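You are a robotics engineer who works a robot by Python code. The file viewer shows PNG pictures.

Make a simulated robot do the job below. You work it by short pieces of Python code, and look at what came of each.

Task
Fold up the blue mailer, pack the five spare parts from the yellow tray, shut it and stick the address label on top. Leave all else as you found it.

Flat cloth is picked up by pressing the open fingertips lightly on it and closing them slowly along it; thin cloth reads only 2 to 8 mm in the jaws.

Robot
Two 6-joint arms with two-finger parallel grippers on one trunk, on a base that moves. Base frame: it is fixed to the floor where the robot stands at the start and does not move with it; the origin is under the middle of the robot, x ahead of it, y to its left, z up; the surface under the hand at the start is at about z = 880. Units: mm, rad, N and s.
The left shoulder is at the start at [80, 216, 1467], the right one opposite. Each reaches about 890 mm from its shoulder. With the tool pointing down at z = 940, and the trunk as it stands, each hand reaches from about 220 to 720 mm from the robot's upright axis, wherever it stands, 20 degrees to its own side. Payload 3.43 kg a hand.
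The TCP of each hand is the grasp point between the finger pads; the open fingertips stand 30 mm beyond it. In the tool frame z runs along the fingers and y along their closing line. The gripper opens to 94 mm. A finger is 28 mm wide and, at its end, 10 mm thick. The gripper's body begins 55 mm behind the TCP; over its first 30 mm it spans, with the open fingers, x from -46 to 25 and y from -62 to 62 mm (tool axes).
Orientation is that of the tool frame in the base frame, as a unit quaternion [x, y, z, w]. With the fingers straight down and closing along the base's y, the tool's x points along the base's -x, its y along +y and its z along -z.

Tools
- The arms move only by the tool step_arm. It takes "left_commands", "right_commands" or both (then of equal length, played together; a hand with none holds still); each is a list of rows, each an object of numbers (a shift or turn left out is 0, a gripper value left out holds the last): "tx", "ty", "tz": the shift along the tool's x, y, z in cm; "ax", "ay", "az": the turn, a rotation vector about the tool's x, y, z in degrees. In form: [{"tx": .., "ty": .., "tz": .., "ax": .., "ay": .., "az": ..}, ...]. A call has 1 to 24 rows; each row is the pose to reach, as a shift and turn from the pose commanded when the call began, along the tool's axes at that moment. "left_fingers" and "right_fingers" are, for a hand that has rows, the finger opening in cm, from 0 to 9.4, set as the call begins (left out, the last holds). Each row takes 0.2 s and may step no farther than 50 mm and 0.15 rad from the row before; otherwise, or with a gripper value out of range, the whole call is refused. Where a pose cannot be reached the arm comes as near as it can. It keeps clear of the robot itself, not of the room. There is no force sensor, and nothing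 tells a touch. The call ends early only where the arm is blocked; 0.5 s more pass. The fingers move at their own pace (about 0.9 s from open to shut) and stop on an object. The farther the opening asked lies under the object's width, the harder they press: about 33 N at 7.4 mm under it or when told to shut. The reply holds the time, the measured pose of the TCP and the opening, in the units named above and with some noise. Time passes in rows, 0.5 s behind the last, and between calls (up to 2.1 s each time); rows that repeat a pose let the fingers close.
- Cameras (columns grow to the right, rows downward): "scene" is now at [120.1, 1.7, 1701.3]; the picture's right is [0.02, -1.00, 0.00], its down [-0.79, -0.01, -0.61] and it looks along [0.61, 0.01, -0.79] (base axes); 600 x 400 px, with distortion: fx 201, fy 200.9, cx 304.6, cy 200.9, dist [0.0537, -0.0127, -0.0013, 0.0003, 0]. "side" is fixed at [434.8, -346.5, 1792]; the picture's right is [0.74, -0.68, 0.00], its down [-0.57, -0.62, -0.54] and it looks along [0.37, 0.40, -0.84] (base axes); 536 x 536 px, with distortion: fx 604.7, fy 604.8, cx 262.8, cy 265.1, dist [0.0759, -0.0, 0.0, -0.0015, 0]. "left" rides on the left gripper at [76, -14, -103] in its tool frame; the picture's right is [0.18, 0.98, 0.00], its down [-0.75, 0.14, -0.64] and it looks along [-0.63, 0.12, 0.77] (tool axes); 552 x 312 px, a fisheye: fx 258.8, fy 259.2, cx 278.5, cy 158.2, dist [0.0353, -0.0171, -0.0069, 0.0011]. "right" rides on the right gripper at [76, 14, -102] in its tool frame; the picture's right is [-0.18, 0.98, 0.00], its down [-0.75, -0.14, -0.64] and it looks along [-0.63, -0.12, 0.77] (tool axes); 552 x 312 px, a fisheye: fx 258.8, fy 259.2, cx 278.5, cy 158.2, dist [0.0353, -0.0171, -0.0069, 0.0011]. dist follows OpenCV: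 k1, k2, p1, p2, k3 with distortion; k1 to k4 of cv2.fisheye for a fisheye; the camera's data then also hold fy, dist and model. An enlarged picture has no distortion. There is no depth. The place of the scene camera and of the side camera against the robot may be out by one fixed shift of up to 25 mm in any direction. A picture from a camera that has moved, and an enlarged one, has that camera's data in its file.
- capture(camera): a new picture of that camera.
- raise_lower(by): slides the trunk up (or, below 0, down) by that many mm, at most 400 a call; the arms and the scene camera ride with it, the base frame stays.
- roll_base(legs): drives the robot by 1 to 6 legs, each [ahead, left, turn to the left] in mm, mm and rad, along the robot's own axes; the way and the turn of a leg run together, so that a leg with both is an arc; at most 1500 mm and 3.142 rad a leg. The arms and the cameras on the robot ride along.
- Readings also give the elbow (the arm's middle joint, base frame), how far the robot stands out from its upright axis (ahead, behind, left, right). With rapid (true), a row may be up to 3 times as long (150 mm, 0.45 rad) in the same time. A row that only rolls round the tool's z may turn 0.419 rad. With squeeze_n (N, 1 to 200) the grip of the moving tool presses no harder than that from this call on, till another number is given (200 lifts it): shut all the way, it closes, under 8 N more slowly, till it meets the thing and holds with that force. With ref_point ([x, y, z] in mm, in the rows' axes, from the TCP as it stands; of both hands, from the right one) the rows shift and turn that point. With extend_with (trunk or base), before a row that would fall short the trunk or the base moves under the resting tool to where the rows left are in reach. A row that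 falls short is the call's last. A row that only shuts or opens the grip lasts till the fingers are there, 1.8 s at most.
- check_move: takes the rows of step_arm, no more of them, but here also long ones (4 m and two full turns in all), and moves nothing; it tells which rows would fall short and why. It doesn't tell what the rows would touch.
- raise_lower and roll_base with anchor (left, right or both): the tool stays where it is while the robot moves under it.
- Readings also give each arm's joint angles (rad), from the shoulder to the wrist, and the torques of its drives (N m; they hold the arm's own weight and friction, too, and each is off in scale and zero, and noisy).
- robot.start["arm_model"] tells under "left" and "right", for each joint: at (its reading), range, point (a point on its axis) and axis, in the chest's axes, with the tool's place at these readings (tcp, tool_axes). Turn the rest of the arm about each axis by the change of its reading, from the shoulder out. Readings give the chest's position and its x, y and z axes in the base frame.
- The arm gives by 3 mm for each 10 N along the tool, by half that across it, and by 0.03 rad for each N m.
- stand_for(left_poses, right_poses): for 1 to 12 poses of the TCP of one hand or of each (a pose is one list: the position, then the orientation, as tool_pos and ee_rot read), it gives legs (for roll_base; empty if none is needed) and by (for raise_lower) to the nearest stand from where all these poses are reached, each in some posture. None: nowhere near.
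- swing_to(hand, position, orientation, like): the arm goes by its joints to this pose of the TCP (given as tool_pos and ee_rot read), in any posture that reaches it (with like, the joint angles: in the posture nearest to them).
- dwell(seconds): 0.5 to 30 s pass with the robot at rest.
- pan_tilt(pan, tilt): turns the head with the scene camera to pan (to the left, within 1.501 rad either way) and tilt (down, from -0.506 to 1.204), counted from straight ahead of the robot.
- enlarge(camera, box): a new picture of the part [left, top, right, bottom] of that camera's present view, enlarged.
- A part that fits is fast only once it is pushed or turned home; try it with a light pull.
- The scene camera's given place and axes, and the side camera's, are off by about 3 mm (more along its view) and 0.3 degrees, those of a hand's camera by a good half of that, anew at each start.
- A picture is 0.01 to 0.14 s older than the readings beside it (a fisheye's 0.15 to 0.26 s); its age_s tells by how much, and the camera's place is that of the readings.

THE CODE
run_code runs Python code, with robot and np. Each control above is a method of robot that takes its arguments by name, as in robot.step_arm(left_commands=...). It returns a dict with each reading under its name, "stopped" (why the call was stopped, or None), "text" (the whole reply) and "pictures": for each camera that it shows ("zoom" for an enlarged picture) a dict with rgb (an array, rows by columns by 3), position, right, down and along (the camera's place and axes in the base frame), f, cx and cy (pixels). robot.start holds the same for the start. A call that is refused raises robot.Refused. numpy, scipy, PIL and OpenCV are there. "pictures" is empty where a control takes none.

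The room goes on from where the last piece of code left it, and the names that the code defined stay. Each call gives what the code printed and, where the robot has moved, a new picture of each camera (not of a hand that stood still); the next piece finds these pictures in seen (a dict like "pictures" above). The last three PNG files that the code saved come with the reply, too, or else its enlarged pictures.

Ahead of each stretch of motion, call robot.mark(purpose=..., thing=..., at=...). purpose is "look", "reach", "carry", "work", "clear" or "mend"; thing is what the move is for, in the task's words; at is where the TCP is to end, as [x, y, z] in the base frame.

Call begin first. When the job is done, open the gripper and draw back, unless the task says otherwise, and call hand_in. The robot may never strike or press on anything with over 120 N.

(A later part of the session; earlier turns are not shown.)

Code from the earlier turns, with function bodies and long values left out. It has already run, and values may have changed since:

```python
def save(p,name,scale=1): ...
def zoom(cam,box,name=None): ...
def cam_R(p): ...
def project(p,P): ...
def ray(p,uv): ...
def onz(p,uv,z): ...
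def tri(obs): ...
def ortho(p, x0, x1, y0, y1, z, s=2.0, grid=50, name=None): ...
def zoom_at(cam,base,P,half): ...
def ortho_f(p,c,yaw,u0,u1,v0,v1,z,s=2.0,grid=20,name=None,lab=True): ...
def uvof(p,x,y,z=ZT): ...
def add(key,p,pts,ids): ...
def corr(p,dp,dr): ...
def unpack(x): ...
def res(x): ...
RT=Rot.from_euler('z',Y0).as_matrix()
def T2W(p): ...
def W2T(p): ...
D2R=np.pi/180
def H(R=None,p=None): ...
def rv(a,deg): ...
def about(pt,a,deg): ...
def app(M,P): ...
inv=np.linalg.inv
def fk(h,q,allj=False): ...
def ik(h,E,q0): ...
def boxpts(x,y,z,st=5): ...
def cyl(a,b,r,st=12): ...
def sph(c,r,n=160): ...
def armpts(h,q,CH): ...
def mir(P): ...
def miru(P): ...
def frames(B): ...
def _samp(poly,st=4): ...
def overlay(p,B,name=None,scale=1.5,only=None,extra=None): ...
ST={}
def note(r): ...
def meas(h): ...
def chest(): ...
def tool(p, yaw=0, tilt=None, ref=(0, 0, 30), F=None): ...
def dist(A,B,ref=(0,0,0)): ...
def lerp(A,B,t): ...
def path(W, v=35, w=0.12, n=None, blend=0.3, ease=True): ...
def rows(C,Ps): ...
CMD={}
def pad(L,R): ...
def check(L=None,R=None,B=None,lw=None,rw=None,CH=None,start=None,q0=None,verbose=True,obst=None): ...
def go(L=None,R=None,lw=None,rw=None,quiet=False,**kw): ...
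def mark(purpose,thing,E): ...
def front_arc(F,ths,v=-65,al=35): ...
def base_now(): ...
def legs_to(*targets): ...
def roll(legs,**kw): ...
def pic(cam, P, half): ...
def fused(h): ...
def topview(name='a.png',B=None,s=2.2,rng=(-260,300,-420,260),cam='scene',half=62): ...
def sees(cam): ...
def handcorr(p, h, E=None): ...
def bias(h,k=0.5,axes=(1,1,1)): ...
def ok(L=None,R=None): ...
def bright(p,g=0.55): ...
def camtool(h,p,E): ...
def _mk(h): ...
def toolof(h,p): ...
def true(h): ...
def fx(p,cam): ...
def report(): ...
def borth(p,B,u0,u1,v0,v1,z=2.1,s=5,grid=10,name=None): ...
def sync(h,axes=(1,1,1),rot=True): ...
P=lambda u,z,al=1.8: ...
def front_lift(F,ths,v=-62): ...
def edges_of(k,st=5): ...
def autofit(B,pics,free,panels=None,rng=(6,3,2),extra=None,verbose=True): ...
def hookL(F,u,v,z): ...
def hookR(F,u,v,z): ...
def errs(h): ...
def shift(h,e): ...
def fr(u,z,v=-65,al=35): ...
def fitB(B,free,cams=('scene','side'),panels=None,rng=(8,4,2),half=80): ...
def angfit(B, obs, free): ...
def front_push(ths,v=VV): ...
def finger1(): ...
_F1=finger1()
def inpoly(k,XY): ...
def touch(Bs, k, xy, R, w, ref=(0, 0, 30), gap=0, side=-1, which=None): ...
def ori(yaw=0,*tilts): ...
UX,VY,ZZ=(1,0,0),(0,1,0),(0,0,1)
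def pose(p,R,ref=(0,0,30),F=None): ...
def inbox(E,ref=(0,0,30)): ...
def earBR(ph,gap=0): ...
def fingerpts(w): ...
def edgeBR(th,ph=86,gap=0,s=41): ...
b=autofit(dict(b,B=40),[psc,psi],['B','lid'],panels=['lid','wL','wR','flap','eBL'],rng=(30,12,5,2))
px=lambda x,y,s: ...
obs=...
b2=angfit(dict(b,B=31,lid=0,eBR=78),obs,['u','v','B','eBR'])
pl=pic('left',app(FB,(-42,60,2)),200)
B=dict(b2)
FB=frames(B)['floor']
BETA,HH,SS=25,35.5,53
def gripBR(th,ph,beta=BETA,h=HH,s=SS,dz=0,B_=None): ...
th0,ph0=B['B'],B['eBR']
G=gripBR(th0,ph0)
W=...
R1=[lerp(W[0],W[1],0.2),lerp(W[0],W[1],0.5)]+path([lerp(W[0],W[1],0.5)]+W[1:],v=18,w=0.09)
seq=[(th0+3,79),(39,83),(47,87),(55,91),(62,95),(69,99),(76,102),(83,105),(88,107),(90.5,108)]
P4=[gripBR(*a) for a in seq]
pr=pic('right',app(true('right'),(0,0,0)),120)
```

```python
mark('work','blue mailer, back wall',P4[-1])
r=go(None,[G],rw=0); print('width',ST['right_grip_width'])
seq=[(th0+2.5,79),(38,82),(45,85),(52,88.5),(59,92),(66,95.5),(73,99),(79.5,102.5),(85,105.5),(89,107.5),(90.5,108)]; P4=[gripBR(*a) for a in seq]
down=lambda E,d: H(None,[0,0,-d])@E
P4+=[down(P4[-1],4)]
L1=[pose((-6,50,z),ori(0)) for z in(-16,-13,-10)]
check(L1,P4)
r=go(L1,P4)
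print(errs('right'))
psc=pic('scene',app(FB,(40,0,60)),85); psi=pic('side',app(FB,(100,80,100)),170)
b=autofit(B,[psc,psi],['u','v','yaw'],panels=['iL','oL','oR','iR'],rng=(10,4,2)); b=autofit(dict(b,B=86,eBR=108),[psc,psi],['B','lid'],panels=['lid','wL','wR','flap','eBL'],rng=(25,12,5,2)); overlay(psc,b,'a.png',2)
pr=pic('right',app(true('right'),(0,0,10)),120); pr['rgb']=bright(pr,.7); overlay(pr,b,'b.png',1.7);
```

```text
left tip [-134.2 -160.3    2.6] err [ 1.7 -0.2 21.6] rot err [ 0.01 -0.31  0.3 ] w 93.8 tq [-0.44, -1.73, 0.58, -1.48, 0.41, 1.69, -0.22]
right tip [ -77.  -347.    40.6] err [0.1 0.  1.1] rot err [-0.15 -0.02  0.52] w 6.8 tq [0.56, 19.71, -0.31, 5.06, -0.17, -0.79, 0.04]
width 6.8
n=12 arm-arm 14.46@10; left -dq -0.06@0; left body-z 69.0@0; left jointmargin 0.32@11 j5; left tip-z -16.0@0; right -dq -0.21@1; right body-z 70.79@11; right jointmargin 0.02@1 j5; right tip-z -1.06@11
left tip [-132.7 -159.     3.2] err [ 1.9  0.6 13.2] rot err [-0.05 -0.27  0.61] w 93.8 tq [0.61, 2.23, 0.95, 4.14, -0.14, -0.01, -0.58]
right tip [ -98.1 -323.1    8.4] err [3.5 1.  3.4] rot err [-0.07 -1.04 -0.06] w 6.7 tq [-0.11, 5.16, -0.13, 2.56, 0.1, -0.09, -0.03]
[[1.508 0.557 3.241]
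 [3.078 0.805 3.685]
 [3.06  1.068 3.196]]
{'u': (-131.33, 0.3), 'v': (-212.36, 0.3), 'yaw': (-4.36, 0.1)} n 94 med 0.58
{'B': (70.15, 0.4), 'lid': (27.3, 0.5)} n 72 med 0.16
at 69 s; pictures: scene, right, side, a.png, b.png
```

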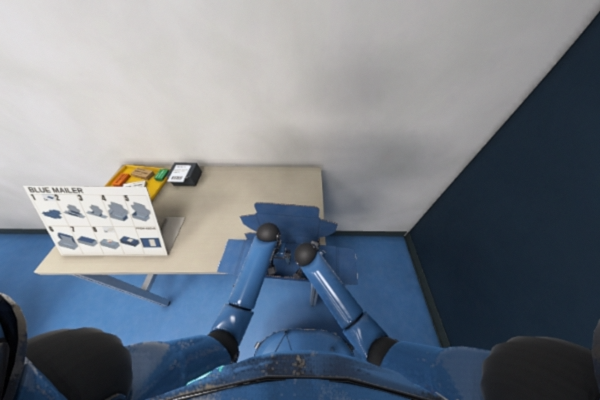

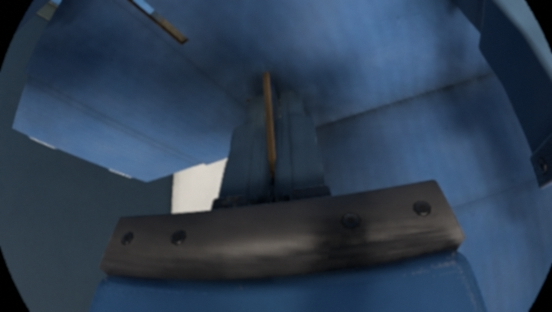

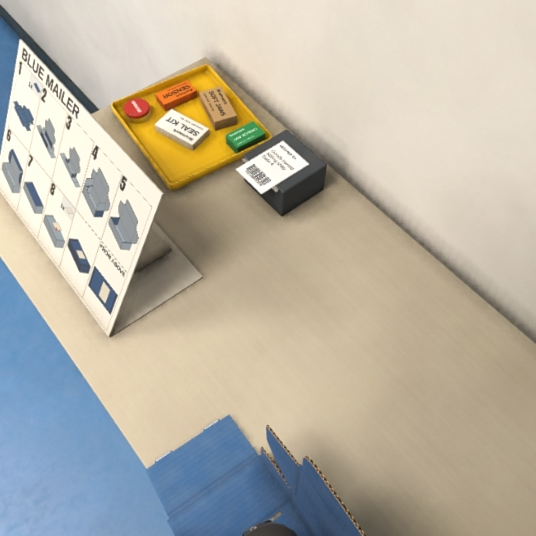

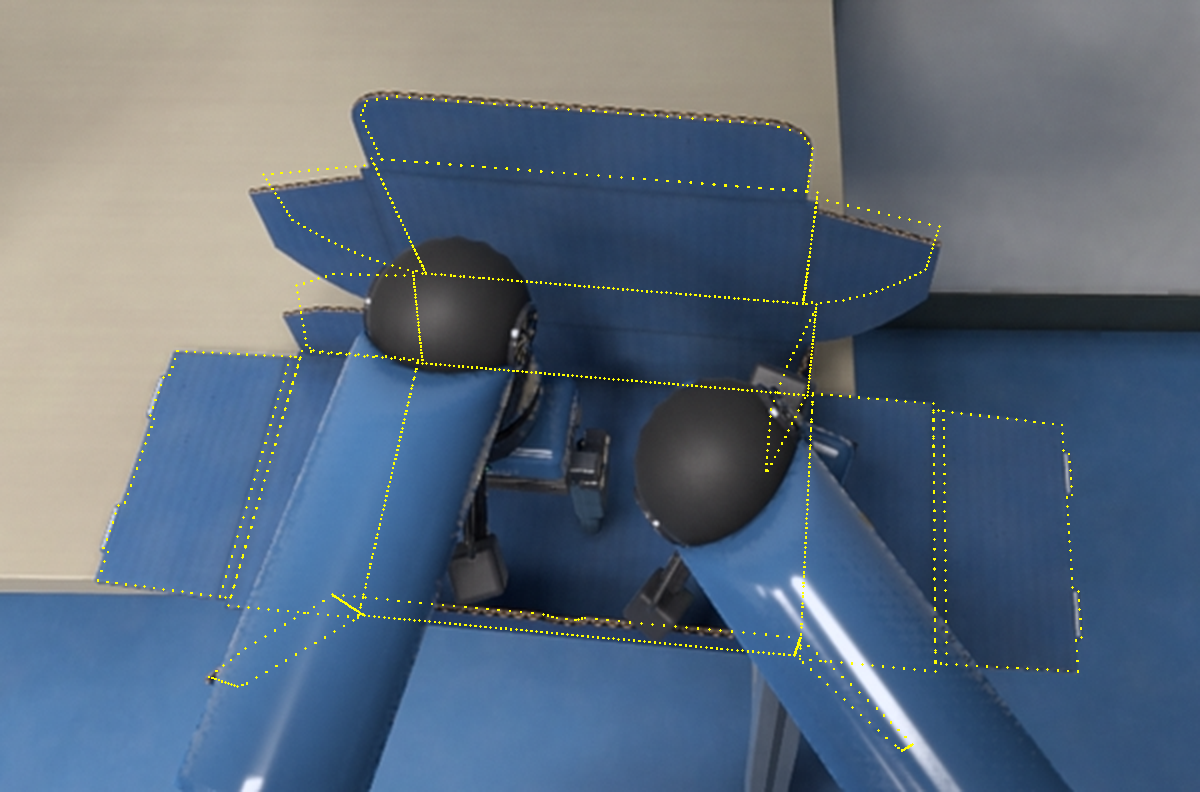

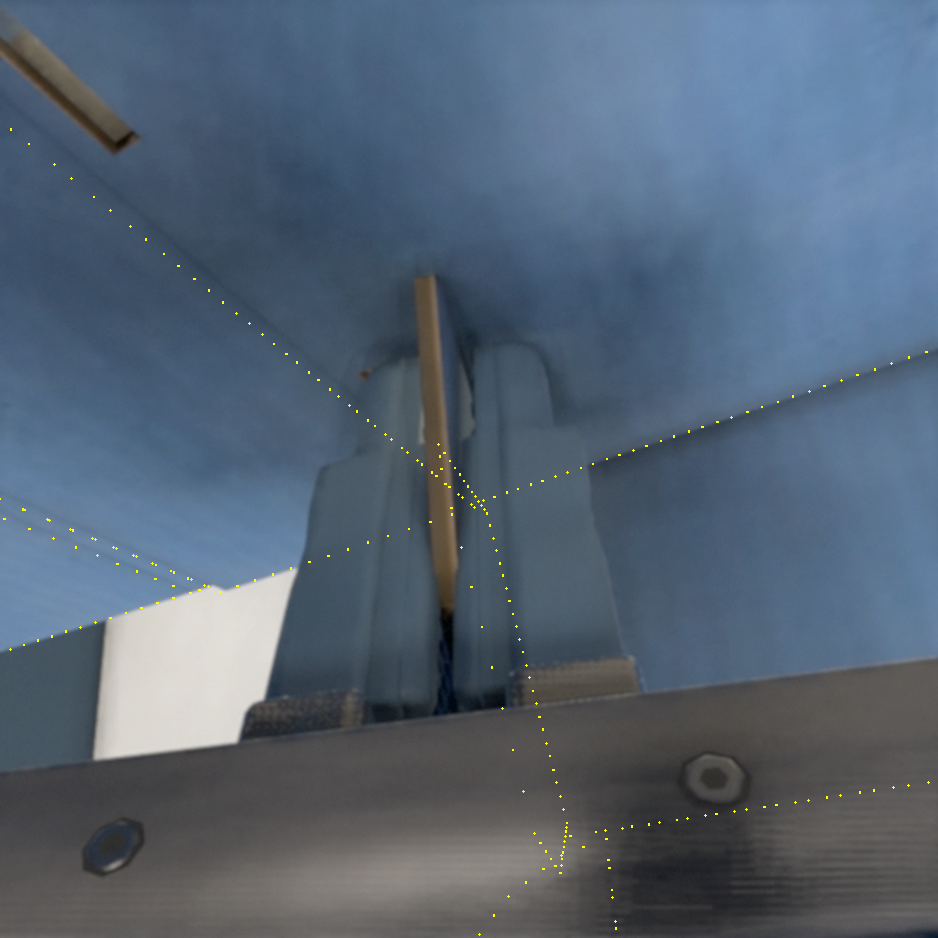

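```python
_F1[:,1]=np.where((_F1[:,1]<1.7)&(_F1[:,2]<=15),-2.4,_F1[:,1])
b=autofit(dict(b,B=92,lid=0),[psc,psi],['B','lid'],panels=['lid','wL','wR','flap','eBL'],rng=(8,5,2)); overlay(psc,b,'a.png',2)
B=dict(b,eBR=108); FB=frames(B)['floor']; print(B, inbox(true('right'),(14,0,30)))
pl=pic('left',app(FB,(-42,60,2)),200); overlay(pl,B,'b.png',2);
```

```text
{'B': (92.61, 0.2), 'lid': (-1.57, 0.3)} n 189 med 0.53
{'u': -131.33, 'v': -212.36, 'yaw': -4.36, 'F': 81, 'eFR': -35.8, 'eFL': -35.8, 'eBR': 108, 'B': 92.61, 'lid': -1.57} [  29.7 -103.8    2.2]
at 69 s; pictures: a.png, b.png
```

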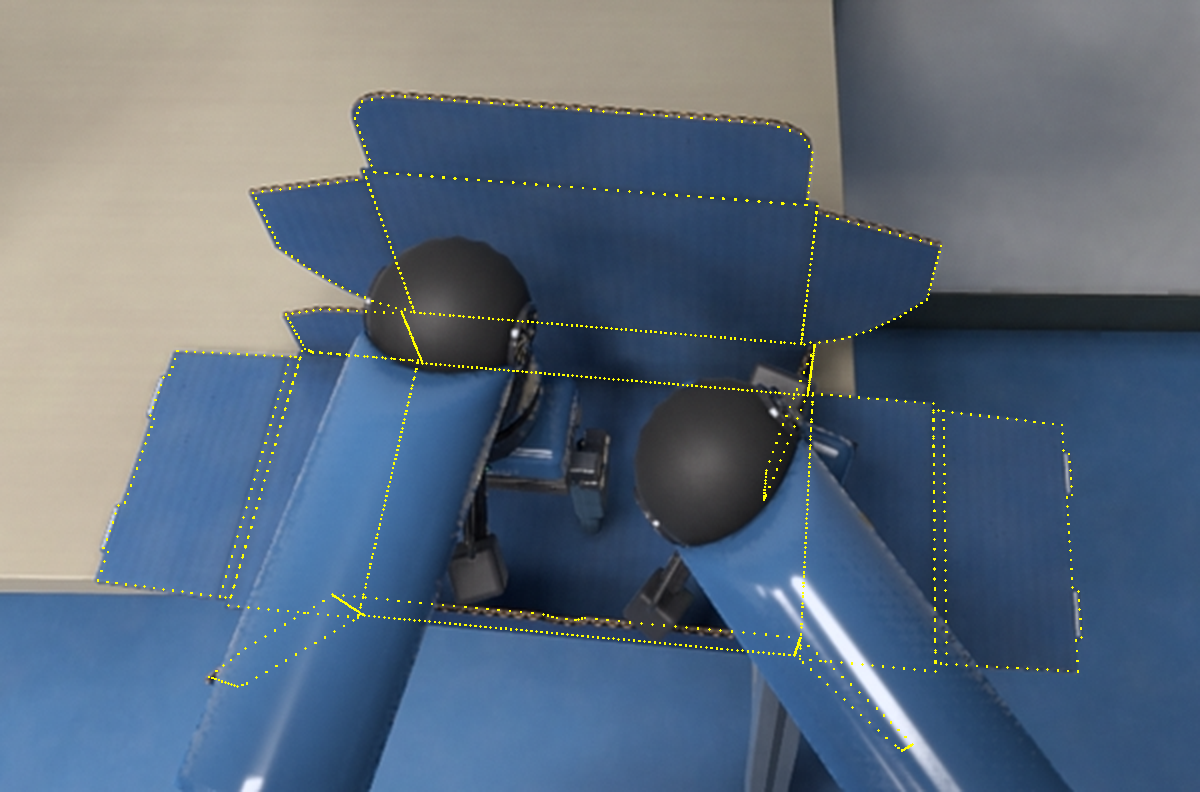

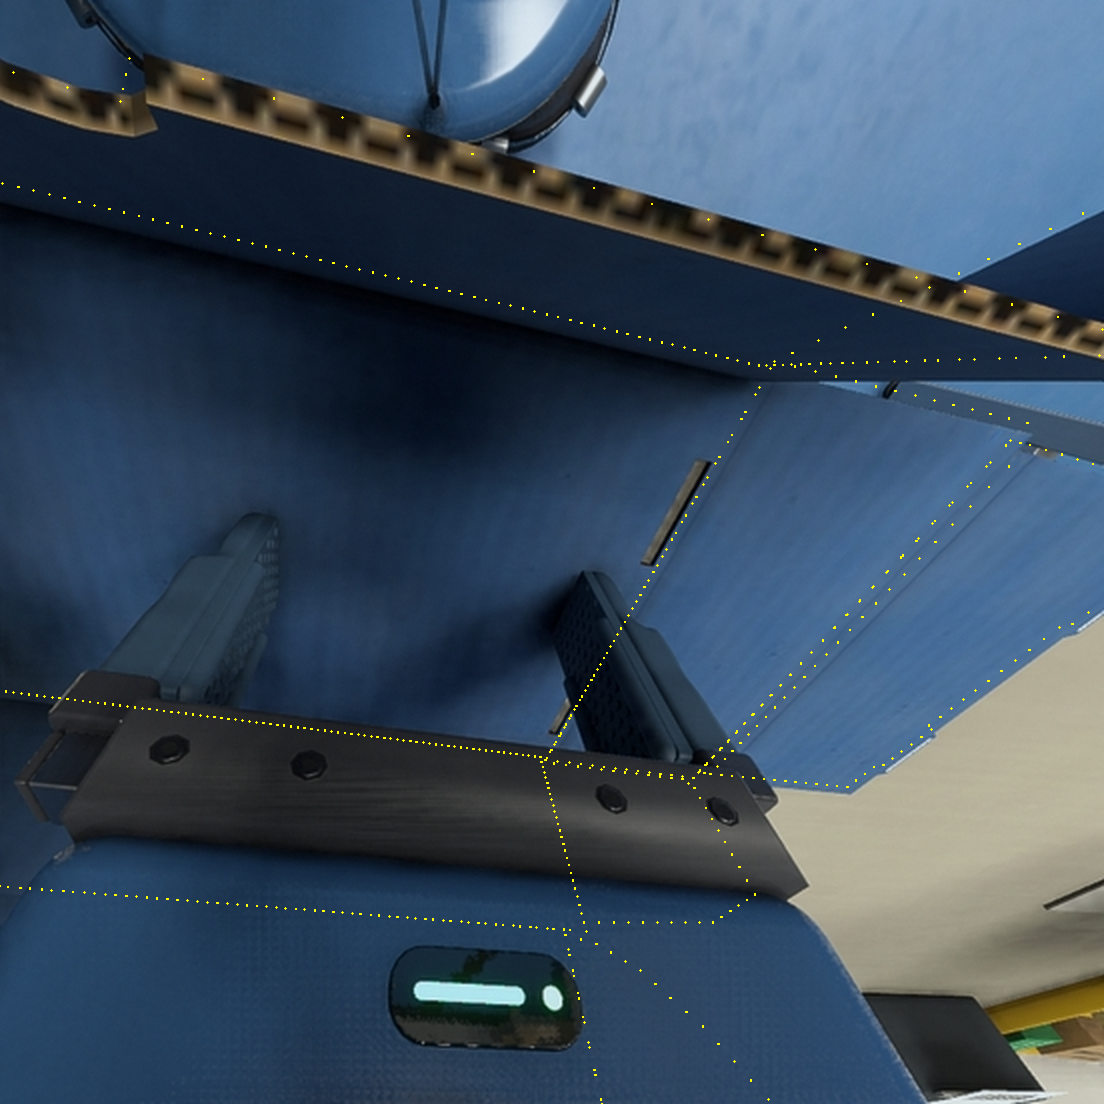

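```python
B.update(u=-130.2,v=-211.6,B=91.5,lid=-1); FB=frames(B)['floor']
RH=CMD['right']
def earBL(ph,gap=0):
    out=np.interp(ph,[0,45,100,165],[42,30,10,6]); fw=np.interp(ph,[0,30,100,165],[0,3,14,27])
    return touch(dict(B,eBL=ph),'eBL',(79.5+np.interp(ph,[0,90,165],[42,44,48]),123.5+np.interp(ph,[0,60,165],[58,56,52])),ori(0,(UX,-out),(VY,-fw)),0,gap=gap)
S=earBL(0,gap=7)
W=[CMD['left'],H(None,[0,0,32])@CMD['left'],pose((-5,150,42),ori(0,(UX,-14))),pose((30,232,50),ori(0,(UX,-36))),pose((112,232,52),ori(0,(UX,-42))),H(None,FB[:3,:3]@np.array([4,8,2]))@S,S]
L0=path(W,v=36)
phs=[6,22,40,58,76,94,112,130,146,159,168,170]; L1=[earBL(t) for t in phs]
back=[158,138,116,96,78,66]; L2=[earBL(t) for t in back]
q=check(L0,None,B,lw=0); check(L0[:5],None,B,lw=94)
check(L1+L2,None,[dict(B,eBL=t) for t in phs+back],lw=0,start={'left':S,'right':RH},q0=q)
print([tuple(inbox(E)) for E in L1[::3]],inbox(L1[-1]))
print(ok(L0+L1[::2]))
```

```text
n=11 arm-arm 16.55@0; left -dq -0.23@7; left body-box 11.44@10 wL; left body-z 65.24@10; left card 86.12@8; left fing-box 7.62@0 floor; left jointmargin 0.06@6 j5; left tip-z 8.59@0; right -dq -0.01@0; right body-box 1.43@0 F; right body-z 70.79@0; right fing-box 0.41@10 eBR; right jointmargin 0.57@10 j5; right tip-z -1.06@0
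n=5 arm-arm 16.11@0; left -dq -0.14@3; left body-box 11.89@3 wL; left body-z 93.35@0; left fing-box 7.43@0 floor; left jointmargin 0.1@4 j5; left tip-z 8.39@0; right -dq -0.01@0; right body-box 1.43@0 F; right body-z 70.79@0; right fing-box 0.41@4 eBR; right jointmargin 0.57@4 j5; right tip-z -1.06@0
n=18 arm-arm 48.71@11; left -dq -0.18@2; left body-box 1.91@2 wL; left body-z 67.64@0; left fing-box 1.17@5 eBL; left jointmargin 0.17@1 j5; left tip-z 39.28@3; right -dq -0.0@0; right body-box 1.43@0 F; right body-z 70.79@0; right fing-box 0.41@17 eBR; right jointmargin 0.57@17 j5; right tip-z -1.06@0
[(np.float64(87.5), np.float64(182.6), np.float64(43.4)), (np.float64(38.1), np.float64(164.8), np.float64(43.2)), (np.float64(23.4), np.float64(115.2), np.float64(44.7)), (np.float64(46.3), np.float64(79.8), np.float64(47.8))] [55.5 74.7 48.4]
True
at 69 s; pictures: scene, side
```

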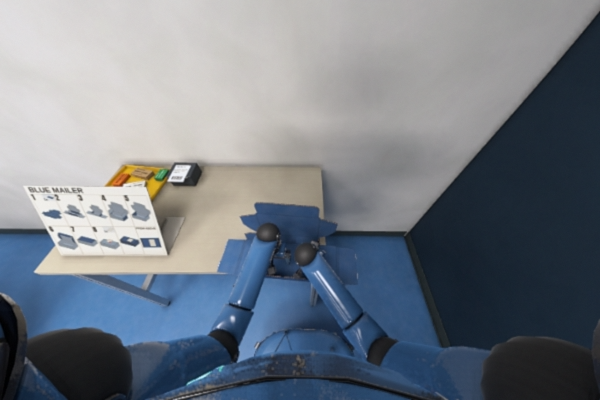

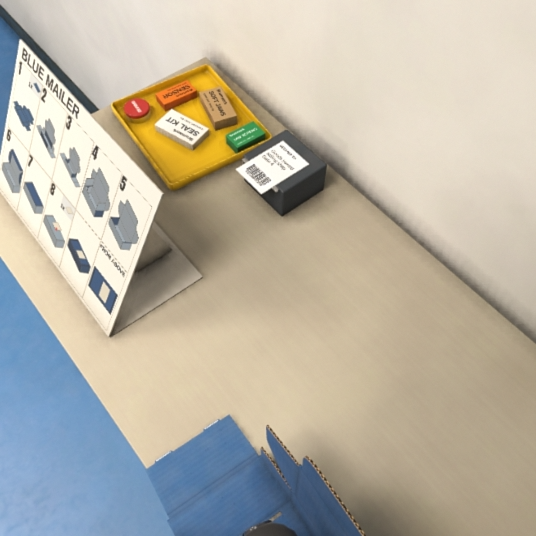

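```python
def earBL(ph,gap=0):
    out=np.interp(ph,[0,45,100,165],[45,39,14,6]); fw=np.interp(ph,[0,20,45,100,165],[0,3,9,19,28])
    return touch(dict(B,eBL=ph),'eBL',(79.5+np.interp(ph,[0,90,165],[40,42,48]),123.5+np.interp(ph,[0,60,165],[58,56,52])),ori(0,(UX,-out),(VY,-fw)),0,gap=gap)
S=earBL(0,gap=7)
W=[CMD['left'],H(None,[0,0,34])@CMD['left'],pose((-8,150,42),ori(0,(UX,-15),(VY,-5))),pose((26,234,50),ori(0,(UX,-39),(VY,-4))),pose((112,234,50),ori(0,(UX,-45))),H(None,FB[:3,:3]@np.array([4,8,2]))@S,S]
L0=path(W,v=36); L1=[earBL(t) for t in phs]; L2=[earBL(t) for t in back]
R0=[down(RH,d) for d in(5,10,14)]
q=check(L0,R0,B,lw=0); check(L1+L2,None,[dict(B,eBL=t) for t in phs+back],lw=0,start={'left':S,'right':RH},q0=q)
if ok(L0+L1[::2]):
    mark('reach','blue mailer, back left ear',S); r=go(L0,R0,lw=0)
    print(errs('left'),errs('right'))
    psc=pic('scene',app(FB,(40,0,60)),85); psi=pic('side',app(FB,(100,80,100)),170)
    b=autofit(B,[psc,psi],['u','v','yaw','B','lid'],panels=['iL','oL','oR','iR','lid','wL','wR','flap'],rng=(8,4,2)); overlay(psc,b,'a.png',2)
    pl=pic('left',app(true('left'),(0,0,20)),150); overlay(pl,b,'b.png',1.7)
```

```text
n=12 arm-arm 16.09@0; left -dq -0.24@8; left body-box 16.84@11 wL; left body-z 57.83@11; left card 76.34@9; left fing-box 6.75@0 floor; left jointmargin 0.09@7 j5; left tip-z 7.72@0; right -dq -0.02@0; right body-box 0.69@2 F; right body-z 56.79@2; right fing-box 0.16@1 floor; right jointmargin 0.58@0 j5; right tip-z -15.06@2
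n=18 arm-arm 48.43@11; left -dq -0.2@3; left STEP TOO BIG -1.03@4; left body-box 2.03@2 wL; left body-z 58.68@0; left card 118.45@0; left fing-box 1.06@0 eBL; left jointmargin 0.17@1 j5; left tip-z 35.8@3; right -dq -0.05@0; right body-box 1.43@0 F; right body-z 70.79@0; right fing-box 0.41@17 eBR; right jointmargin 0.57@17 j5; right tip-z -1.06@0
left tip [-15.  -35.4  47.9] err [1.1 2.8 6.3] rot err [ 0.29 -0.42  0.32] w 0.1 tq [0.92, 14.47, 0.49, 7.31, 0.77, 0.04, -0.22]
right tip [ -98.4 -322.     9.9] err [ 3.2  2.1 18.9] rot err [-0.04 -1.28 -0.16] w 6.7 tq [-1.83, -3.26, -0.34, -8.2, 3.31, 0.02, -0.06]
[[0.379 1.636 6.322]
 [0.058 1.271 6.135]
 [0.87  2.735 6.404]] [[ 1.579  0.963 16.941]
 [ 2.668  0.127 18.061]
 [ 2.617  2.185 18.6  ]]
{'u': (-131.18, 0.3), 'v': (-211.32, 0.2), 'yaw': (-4.35, 0.1), 'B': (92.76, 0.3), 'lid': (-1.39, 0.4)} n 234 med 0.45
at 72 s; pictures: scene, left, side, a.png, b.png
```

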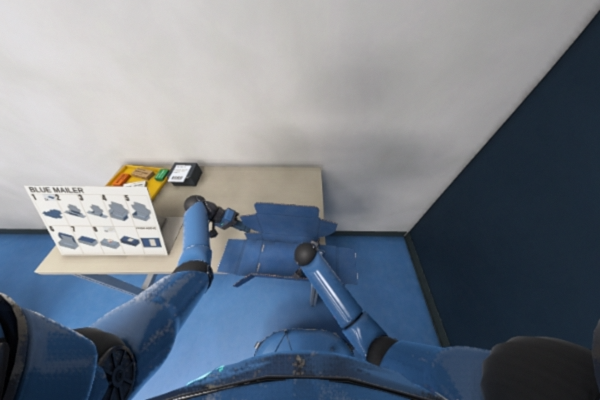

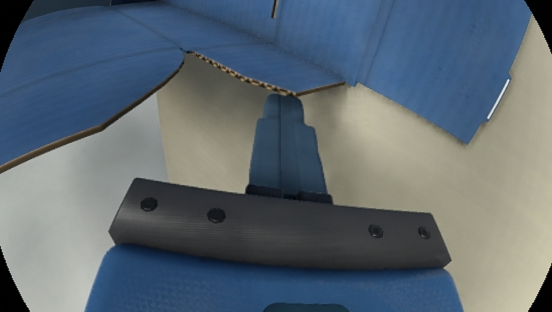

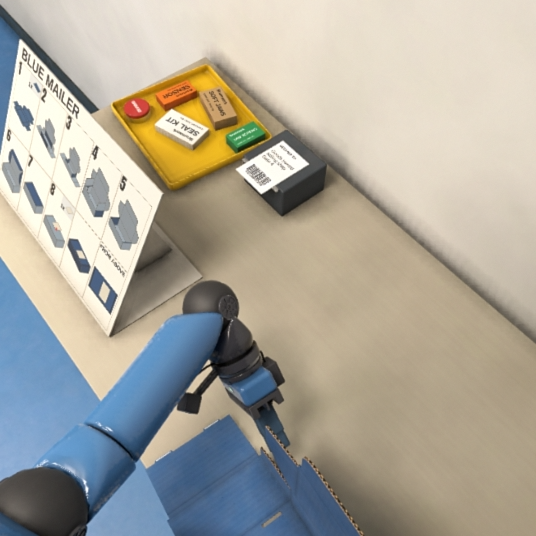

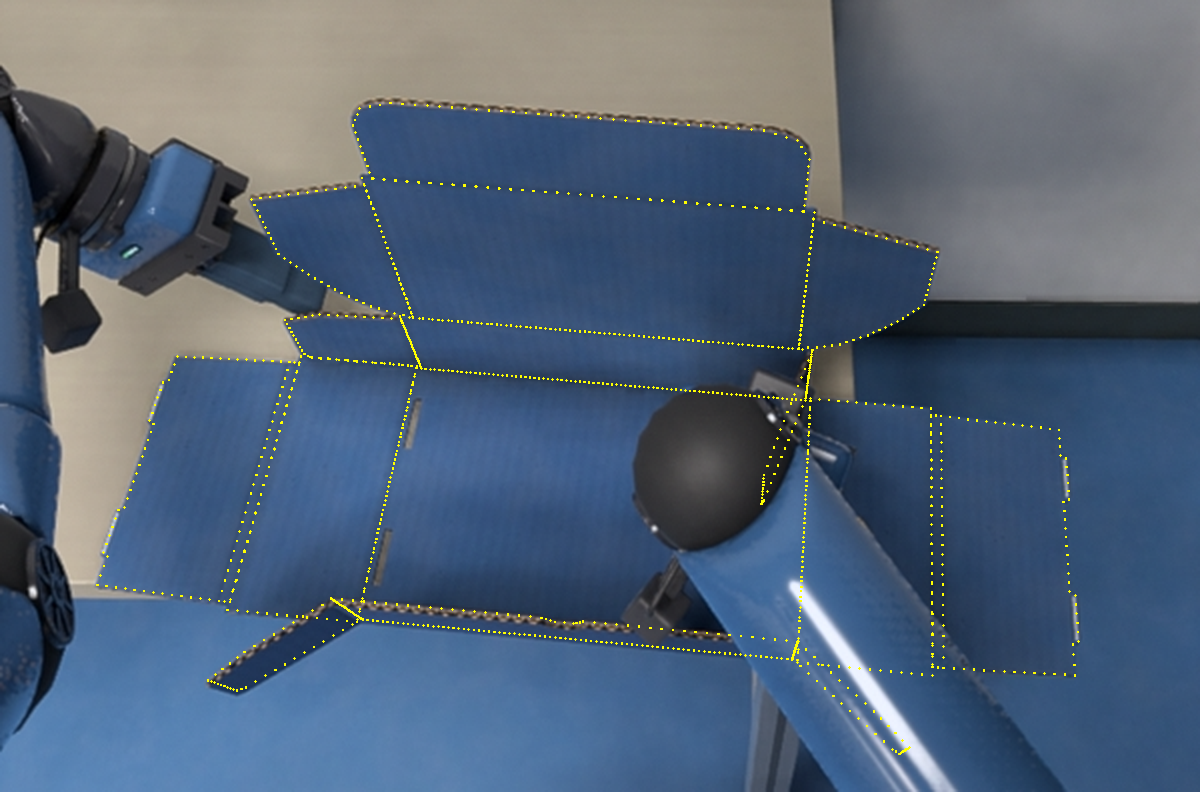

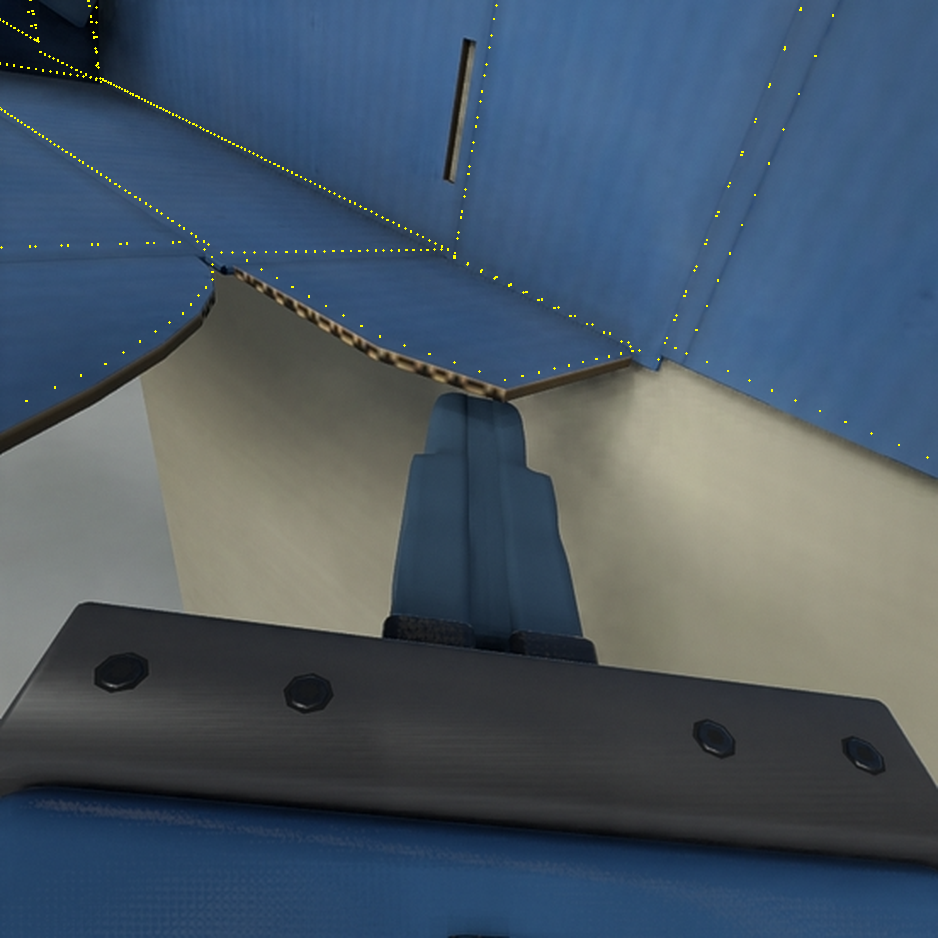

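```python
shift('left',(0.5,1.9,6.2))
def dens(C,Ps,v=48,w=0.146):
    out=[]; prev=C
    for E in Ps:
        d,a=dist(prev,E); n=int(max(1,np.ceil(max(d/v,a/w))))
        out+=[lerp(prev,E,(i+1)/n) for i in range(n)]; prev=E
    return out
B=dict(b,u=-130.3,B=91.8); FB=frames(B)['floor']
def earBL(ph,gap=0):
    out=np.interp(ph,[0,50,110,165],[46,41,16,6]); fw=np.interp(ph,[0,20,50,110,165],[0,4,12,20,28])
    return touch(dict(B,eBL=ph),'eBL',(79.5+np.interp(ph,[0,90,165],[40,42,48]),123.5+np.interp(ph,[0,60,165],[58,56,52])),ori(0,(UX,-out),(VY,-fw)),0,gap=gap)
phs=[4,20,37,54,70,86,102,120,138,154,165,171]; back=[162,142,120,102,84,70]
L1=[earBL(t) for t in phs]; L2=[earBL(t) for t in back]
check(L1+L2,None,[dict(B,eBL=t) for t in phs+back],lw=0)
mark('work','blue mailer, back left ear',L1[-1]); r=go(dens(CMD['left'],L1+L2))
psc=pic('scene',app(FB,(20,0,40)),75); psi=pic('side',app(FB,(100,80,100)),170)
b=autofit(B,[psc,psi],['u','v','yaw','B','lid'],panels=['iL','oL','oR','iR','lid','wL','wR','flap'],rng=(8,4,2)); overlay(psc,dict(b,eBL=84),'a.png',2)
pl=pic('left',app(FB,(30,120,40)),150); overlay(pl,dict(b,eBL=84),'b.png',1.7);
```

```text
n=18 arm-arm 48.92@11; left -dq -0.17@4; left body-box 8.1@2 wL; left body-z 56.24@0; left card 113.94@0; left fing-box 1.04@0 eBL; left jointmargin 0.18@1 j5; left tip-z 34.68@3; right -dq -0.05@0; right body-box 0.65@17 F; right body-z 56.79@0; right fing-box 0.52@0 floor; right jointmargin 0.61@0 j5; right tip-z -15.06@0
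left tip [-89.2 -62.5  40.7] err [-0.2 -1.5 -0.3] rot err [-0.05 -0.06  0.44] w 0.1 tq [0.06, 7.5, 0.9, 7.59, 0.63, 0.36, -0.15]
right tip [ -97.9 -322.9    8.3] err [ 3.7  1.2 17.3] rot err [-0.03 -1.34 -0.54] w 6.8 tq [-1.89, -5.25, -0.01, -8.11, 3.15, -0.61, -0.19]
{'u': (-131.19, 0.3), 'v': (-211.45, 0.2), 'yaw': (-4.44, 0.1), 'B': (92.29, 0.3), 'lid': (-0.73, 0.3)} n 243 med 0.42
at 76 s; pictures: scene, left, side, a.png, b.png
```

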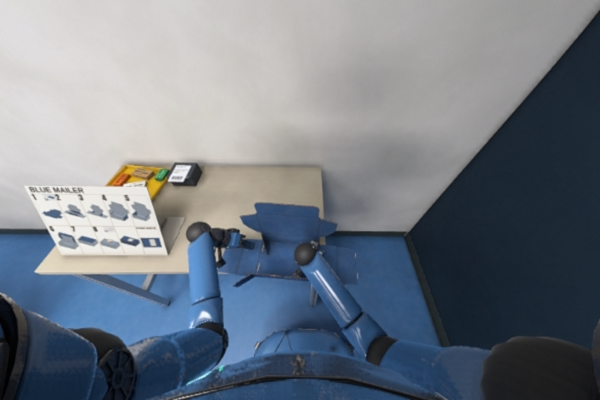

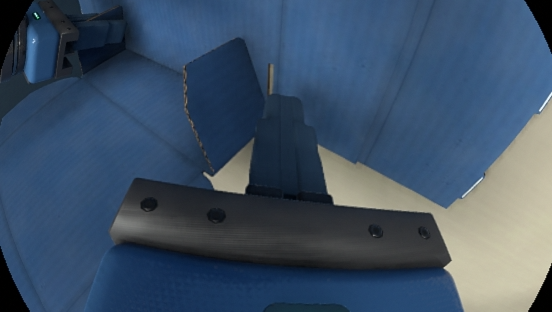

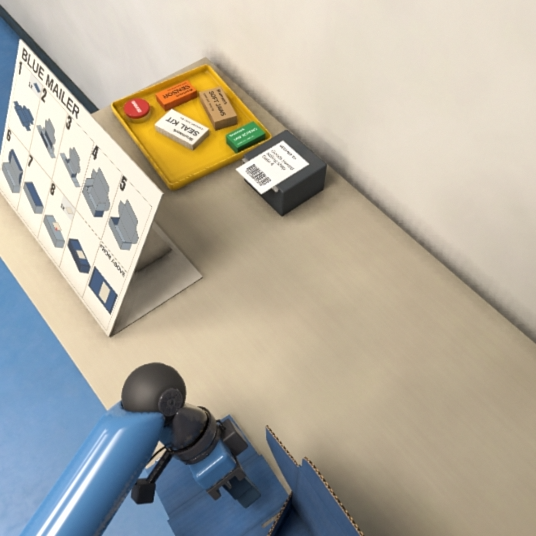

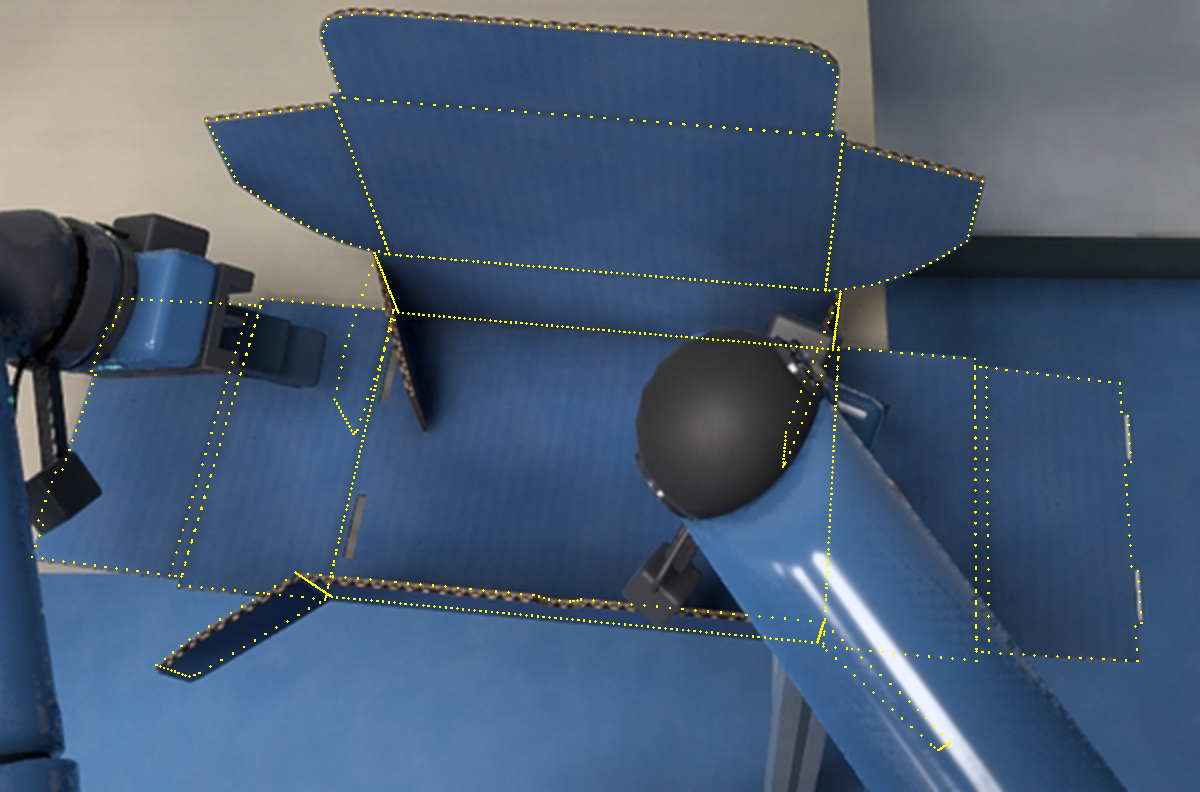

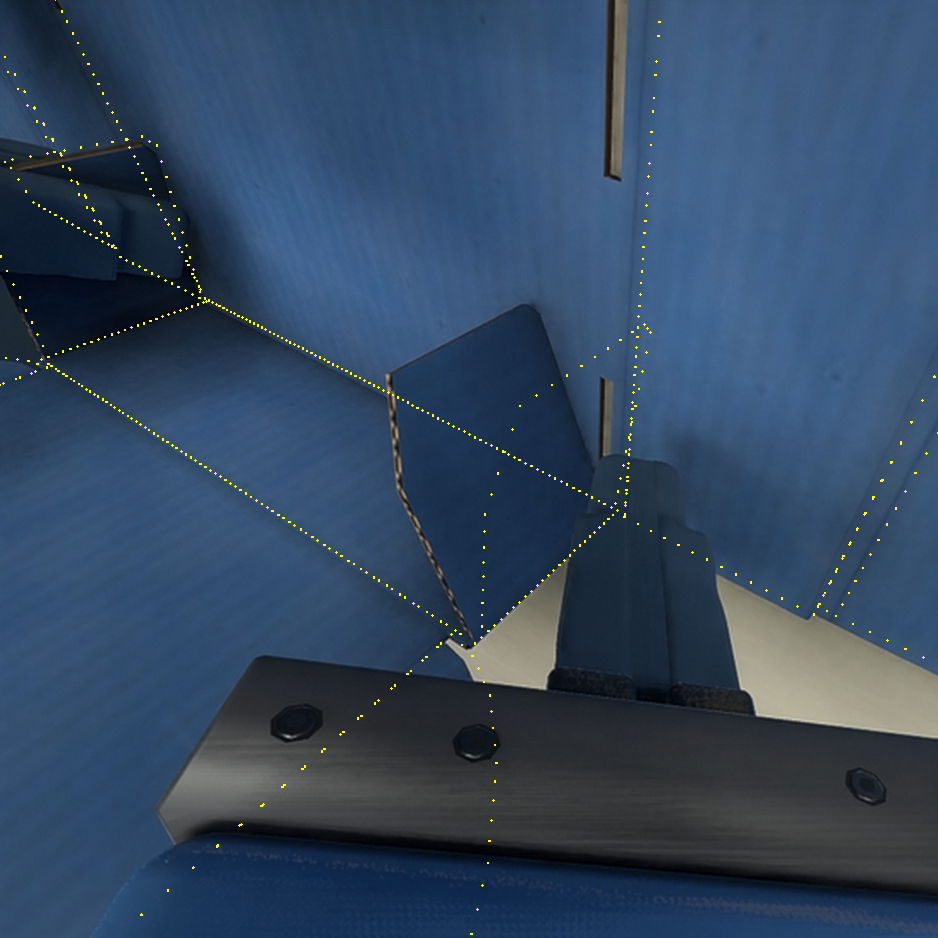

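```python
B=angfit(dict(B,eBL=115),[(pl,px(389,375,1.7),'eBL',(137,198.5)),(pl,px(399,487,1.7),'eBL',(149,174)),(pl,px(472,647,1.7),'eBL',(152.5,123.5))],['eBL','v'])
FB=frames(B)['floor']
Ri=ori(0,(VY,-18))
def earBLin(ph,gap=0): return touch(dict(B,eBL=ph),'eBL',(79.5+30,123.5+54),Ri,0,gap=gap,side=1)
def earFL(ph,gap=0):
    return touch(dict(B,eFL=ph),'eFL',(-79.5-np.interp(ph,[0,100],[34,26]),123.5+np.interp(ph,[-36,60,165],[58,58,54])),ori(0,(VY,-np.interp(ph,[-36,60,130],[12,8,0]))),0,gap=gap)
W=[CMD['left'],pose((-22,150,38),ori(0,(UX,-18),(VY,-16))),pose((-30,62,32),Ri),earBLin(B['eBL'],gap=9)]
L0=path(W,v=32)
L1=[earBLin(t) for t in(B['eBL']-3,102,94,91.5)]
S=earFL(-36,gap=7)
W=[L1[-1],earBLin(100,gap=2),pose((-30,98,36),Ri),pose((-42,170,38),ori(0,(VY,-14))),pose((-120,228,38),ori(0,(VY,-12))),pose((-165,195,36),ori(0,(VY,-12))),S]
L2=path(W,v=38)
q=check(L0,None,B); q=check(L1+L2,None,[dict(B,eBL=t) for t in(B['eBL']-3,102,94,91.5)],q0=q,start={'left':L0[-1],'right':RH})
phs=[-32,-14,6,27,48,69,90,110,130,148,162,172,174]; back=[164,144,122,102,84,70]
L3=[earFL(t) for t in phs]; L4=[earFL(t) for t in back]
check(L3+L4,None,[dict(B,eBL=92,eFL=t) for t in phs+back],start={'left':S,'right':RH},q0=q)
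print(ok(L0+L1+L2+L3))
```

```text
{'eBL': 116.5, 'v': -213.4} res [-0.4 -0.1  0.6 -0.3  1.8 -2.9]
n=8 arm-arm 27.44@5; left -dq -0.19@4; left body-box 3.83@7 lid; left body-z 76.32@0; left fing-box 6.55@6 eBL; left jointmargin 0.31@0 j5; left tip-z 25.62@7; right -dq -0.05@0; right body-box 1.1@7 F; right body-z 56.79@0; right fing-box 0.42@0 eBR; right jointmargin 0.61@0 j5; right tip-z -15.06@0
n=14 arm-arm 40.6@0; left -dq -0.18@12; left body-box 10.61@0 lid; left body-z 102.42@3; left fing-box 0.79@0 eBL; left jointmargin 0.33@11 j3; left tip-z 22.98@13; right -dq -0.05@0; right body-box 1.34@13 F; right body-z 70.79@0; right fing-box 0.46@0 eBR; right jointmargin 0.57@0 j5; right tip-z -1.06@0
n=19 arm-arm 32.15@12; left -dq -0.08@6; left body-box 39.3@15 lid; left body-z 114.93@12; left fing-box 1.02@6 eFL; left jointmargin 0.17@8 j5; left tip-z 24.37@0; right -dq -0.0@0; right body-box 1.34@18 F; right body-z 70.79@0; right fing-box 0.46@0 eBR; right jointmargin 0.57@0 j5; right tip-z -1.06@0
left hand would fall short: row 13, 14 (row 13: the arm would meet the robot's body; short by 6.0 mm and 0.0 rad; another posture of the arm reaches the last pose; with extend_with the robot looks for a place from which the rows are in reach)
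False
at 76 s; pictures: scene, side
```

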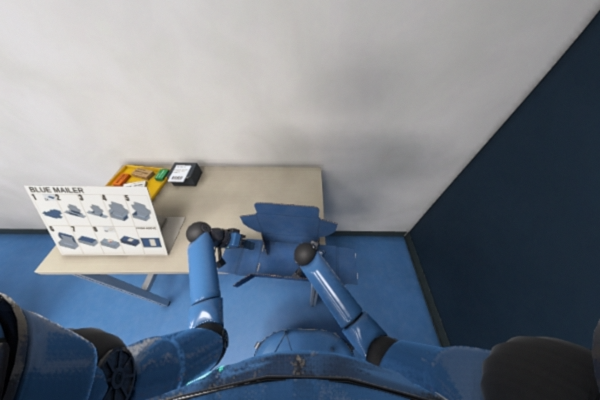

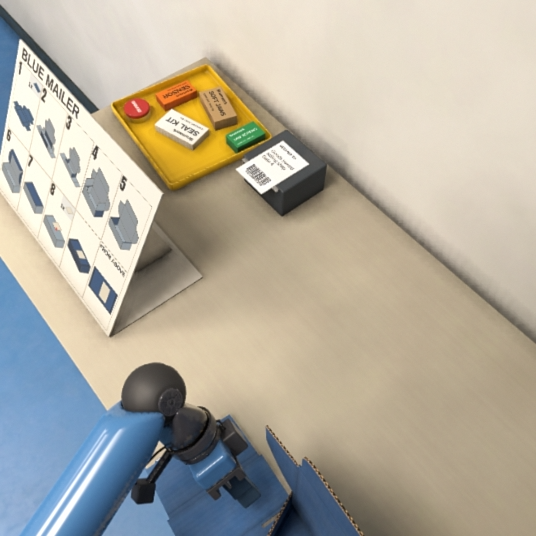

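```python
B['v']=-212.2; FB=frames(B)['floor']
Ri=ori(0,(VY,-21))
def earFL(ph,gap=0):
    return touch(dict(B,eFL=ph),'eFL',(-79.5-np.interp(ph,[0,100],[34,26]),123.5+np.interp(ph,[-36,60,165],[58,58,54])),ori(0,(VY,-np.interp(ph,[-36,20,80,130],[0,4,5,0]))),0,gap=gap)
W=[CMD['left'],pose((-22,150,40),ori(0,(UX,-18),(VY,-17))),pose((-30,64,36),Ri),earBLin(B['eBL'],gap=9)]
L0=path(W,v=32)
L1=[earBLin(t) for t in(B['eBL']-3,103,95,92)]
S=earFL(-36,gap=7)
W=[L1[-1],earBLin(100,gap=2),pose((-30,98,36),Ri),pose((-42,170,38),ori(0,(VY,-10))),pose((-115,226,38),ori(0)),pose((-162,195,36),ori(0)),S]
L2=path(W,v=38)
q=check(L0,None,B); q=check(L1+L2,None,[dict(B,eBL=t) for t in(B['eBL']-3,102,94,91.5)],q0=q,start={'left':L0[-1],'right':RH})
L3=[earFL(t) for t in phs]; L4=[earFL(t) for t in back]
if ok(L0+L1+L2) and ok(L2[-6:]+L3):
    mark('work','blue mailer, back left ear',L1[-1]); r=go(dens(CMD['left'],L0+L1+L2))
    print(errs('left'))
    psc=pic('scene',app(FB,(0,20,40)),75); overlay(psc,dict(B,eBL=92),'a.png',2)
    pl=pic('left',app(FB,(-100,150,40)),170); overlay(pl,dict(B,eBL=92),'b.png',1.7)
```

```text
n=8 arm-arm 29.31@6; left -dq -0.2@4; left body-box 10.21@7 lid; left body-z 76.62@0; left fing-box 6.71@6 eBL; left jointmargin 0.31@0 j5; left tip-z 24.94@7; right -dq -0.05@0; right body-box 1.09@0 F; right body-z 56.79@0; right fing-box 0.21@7 floor; right jointmargin 0.61@0 j5; right tip-z -15.06@0
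n=13 arm-arm 40.68@0; left -dq -0.15@11; left body-box 17.05@0 lid; left body-z 99.7@3; left fing-box 1.19@0 eBL; left jointmargin 0.19@9 j5; left tip-z 24.29@3; right -dq -0.05@0; right body-box 1.12@12 F; right body-z 70.79@0; right fing-box 0.23@12 eBR; right jointmargin 0.57@0 j5; right tip-z -1.06@0
left tip [-262.6  -49.6   23.7] err [-0.5  0.3 -1.5] rot err [ 0.14 -0.13  0.2 ] w 0.1 tq [0.74, 0.84, 0.78, 7.81, 0.23, 0.25, -0.3]
right tip [ -98.4 -321.3   10.5] err [ 3.2  2.8 19.5] rot err [-0.02 -1.14  0.27] w 6.8 tq [0.19, -5.38, -0.27, -8.34, 2.67, -0.91, 0.06]
[[ 1.081 -0.659 -1.946]
 [ 0.451 -1.457 -0.516]
 [-0.565  0.238 -1.545]]
at 81 s; pictures: scene, left, side, a.png, b.png
```

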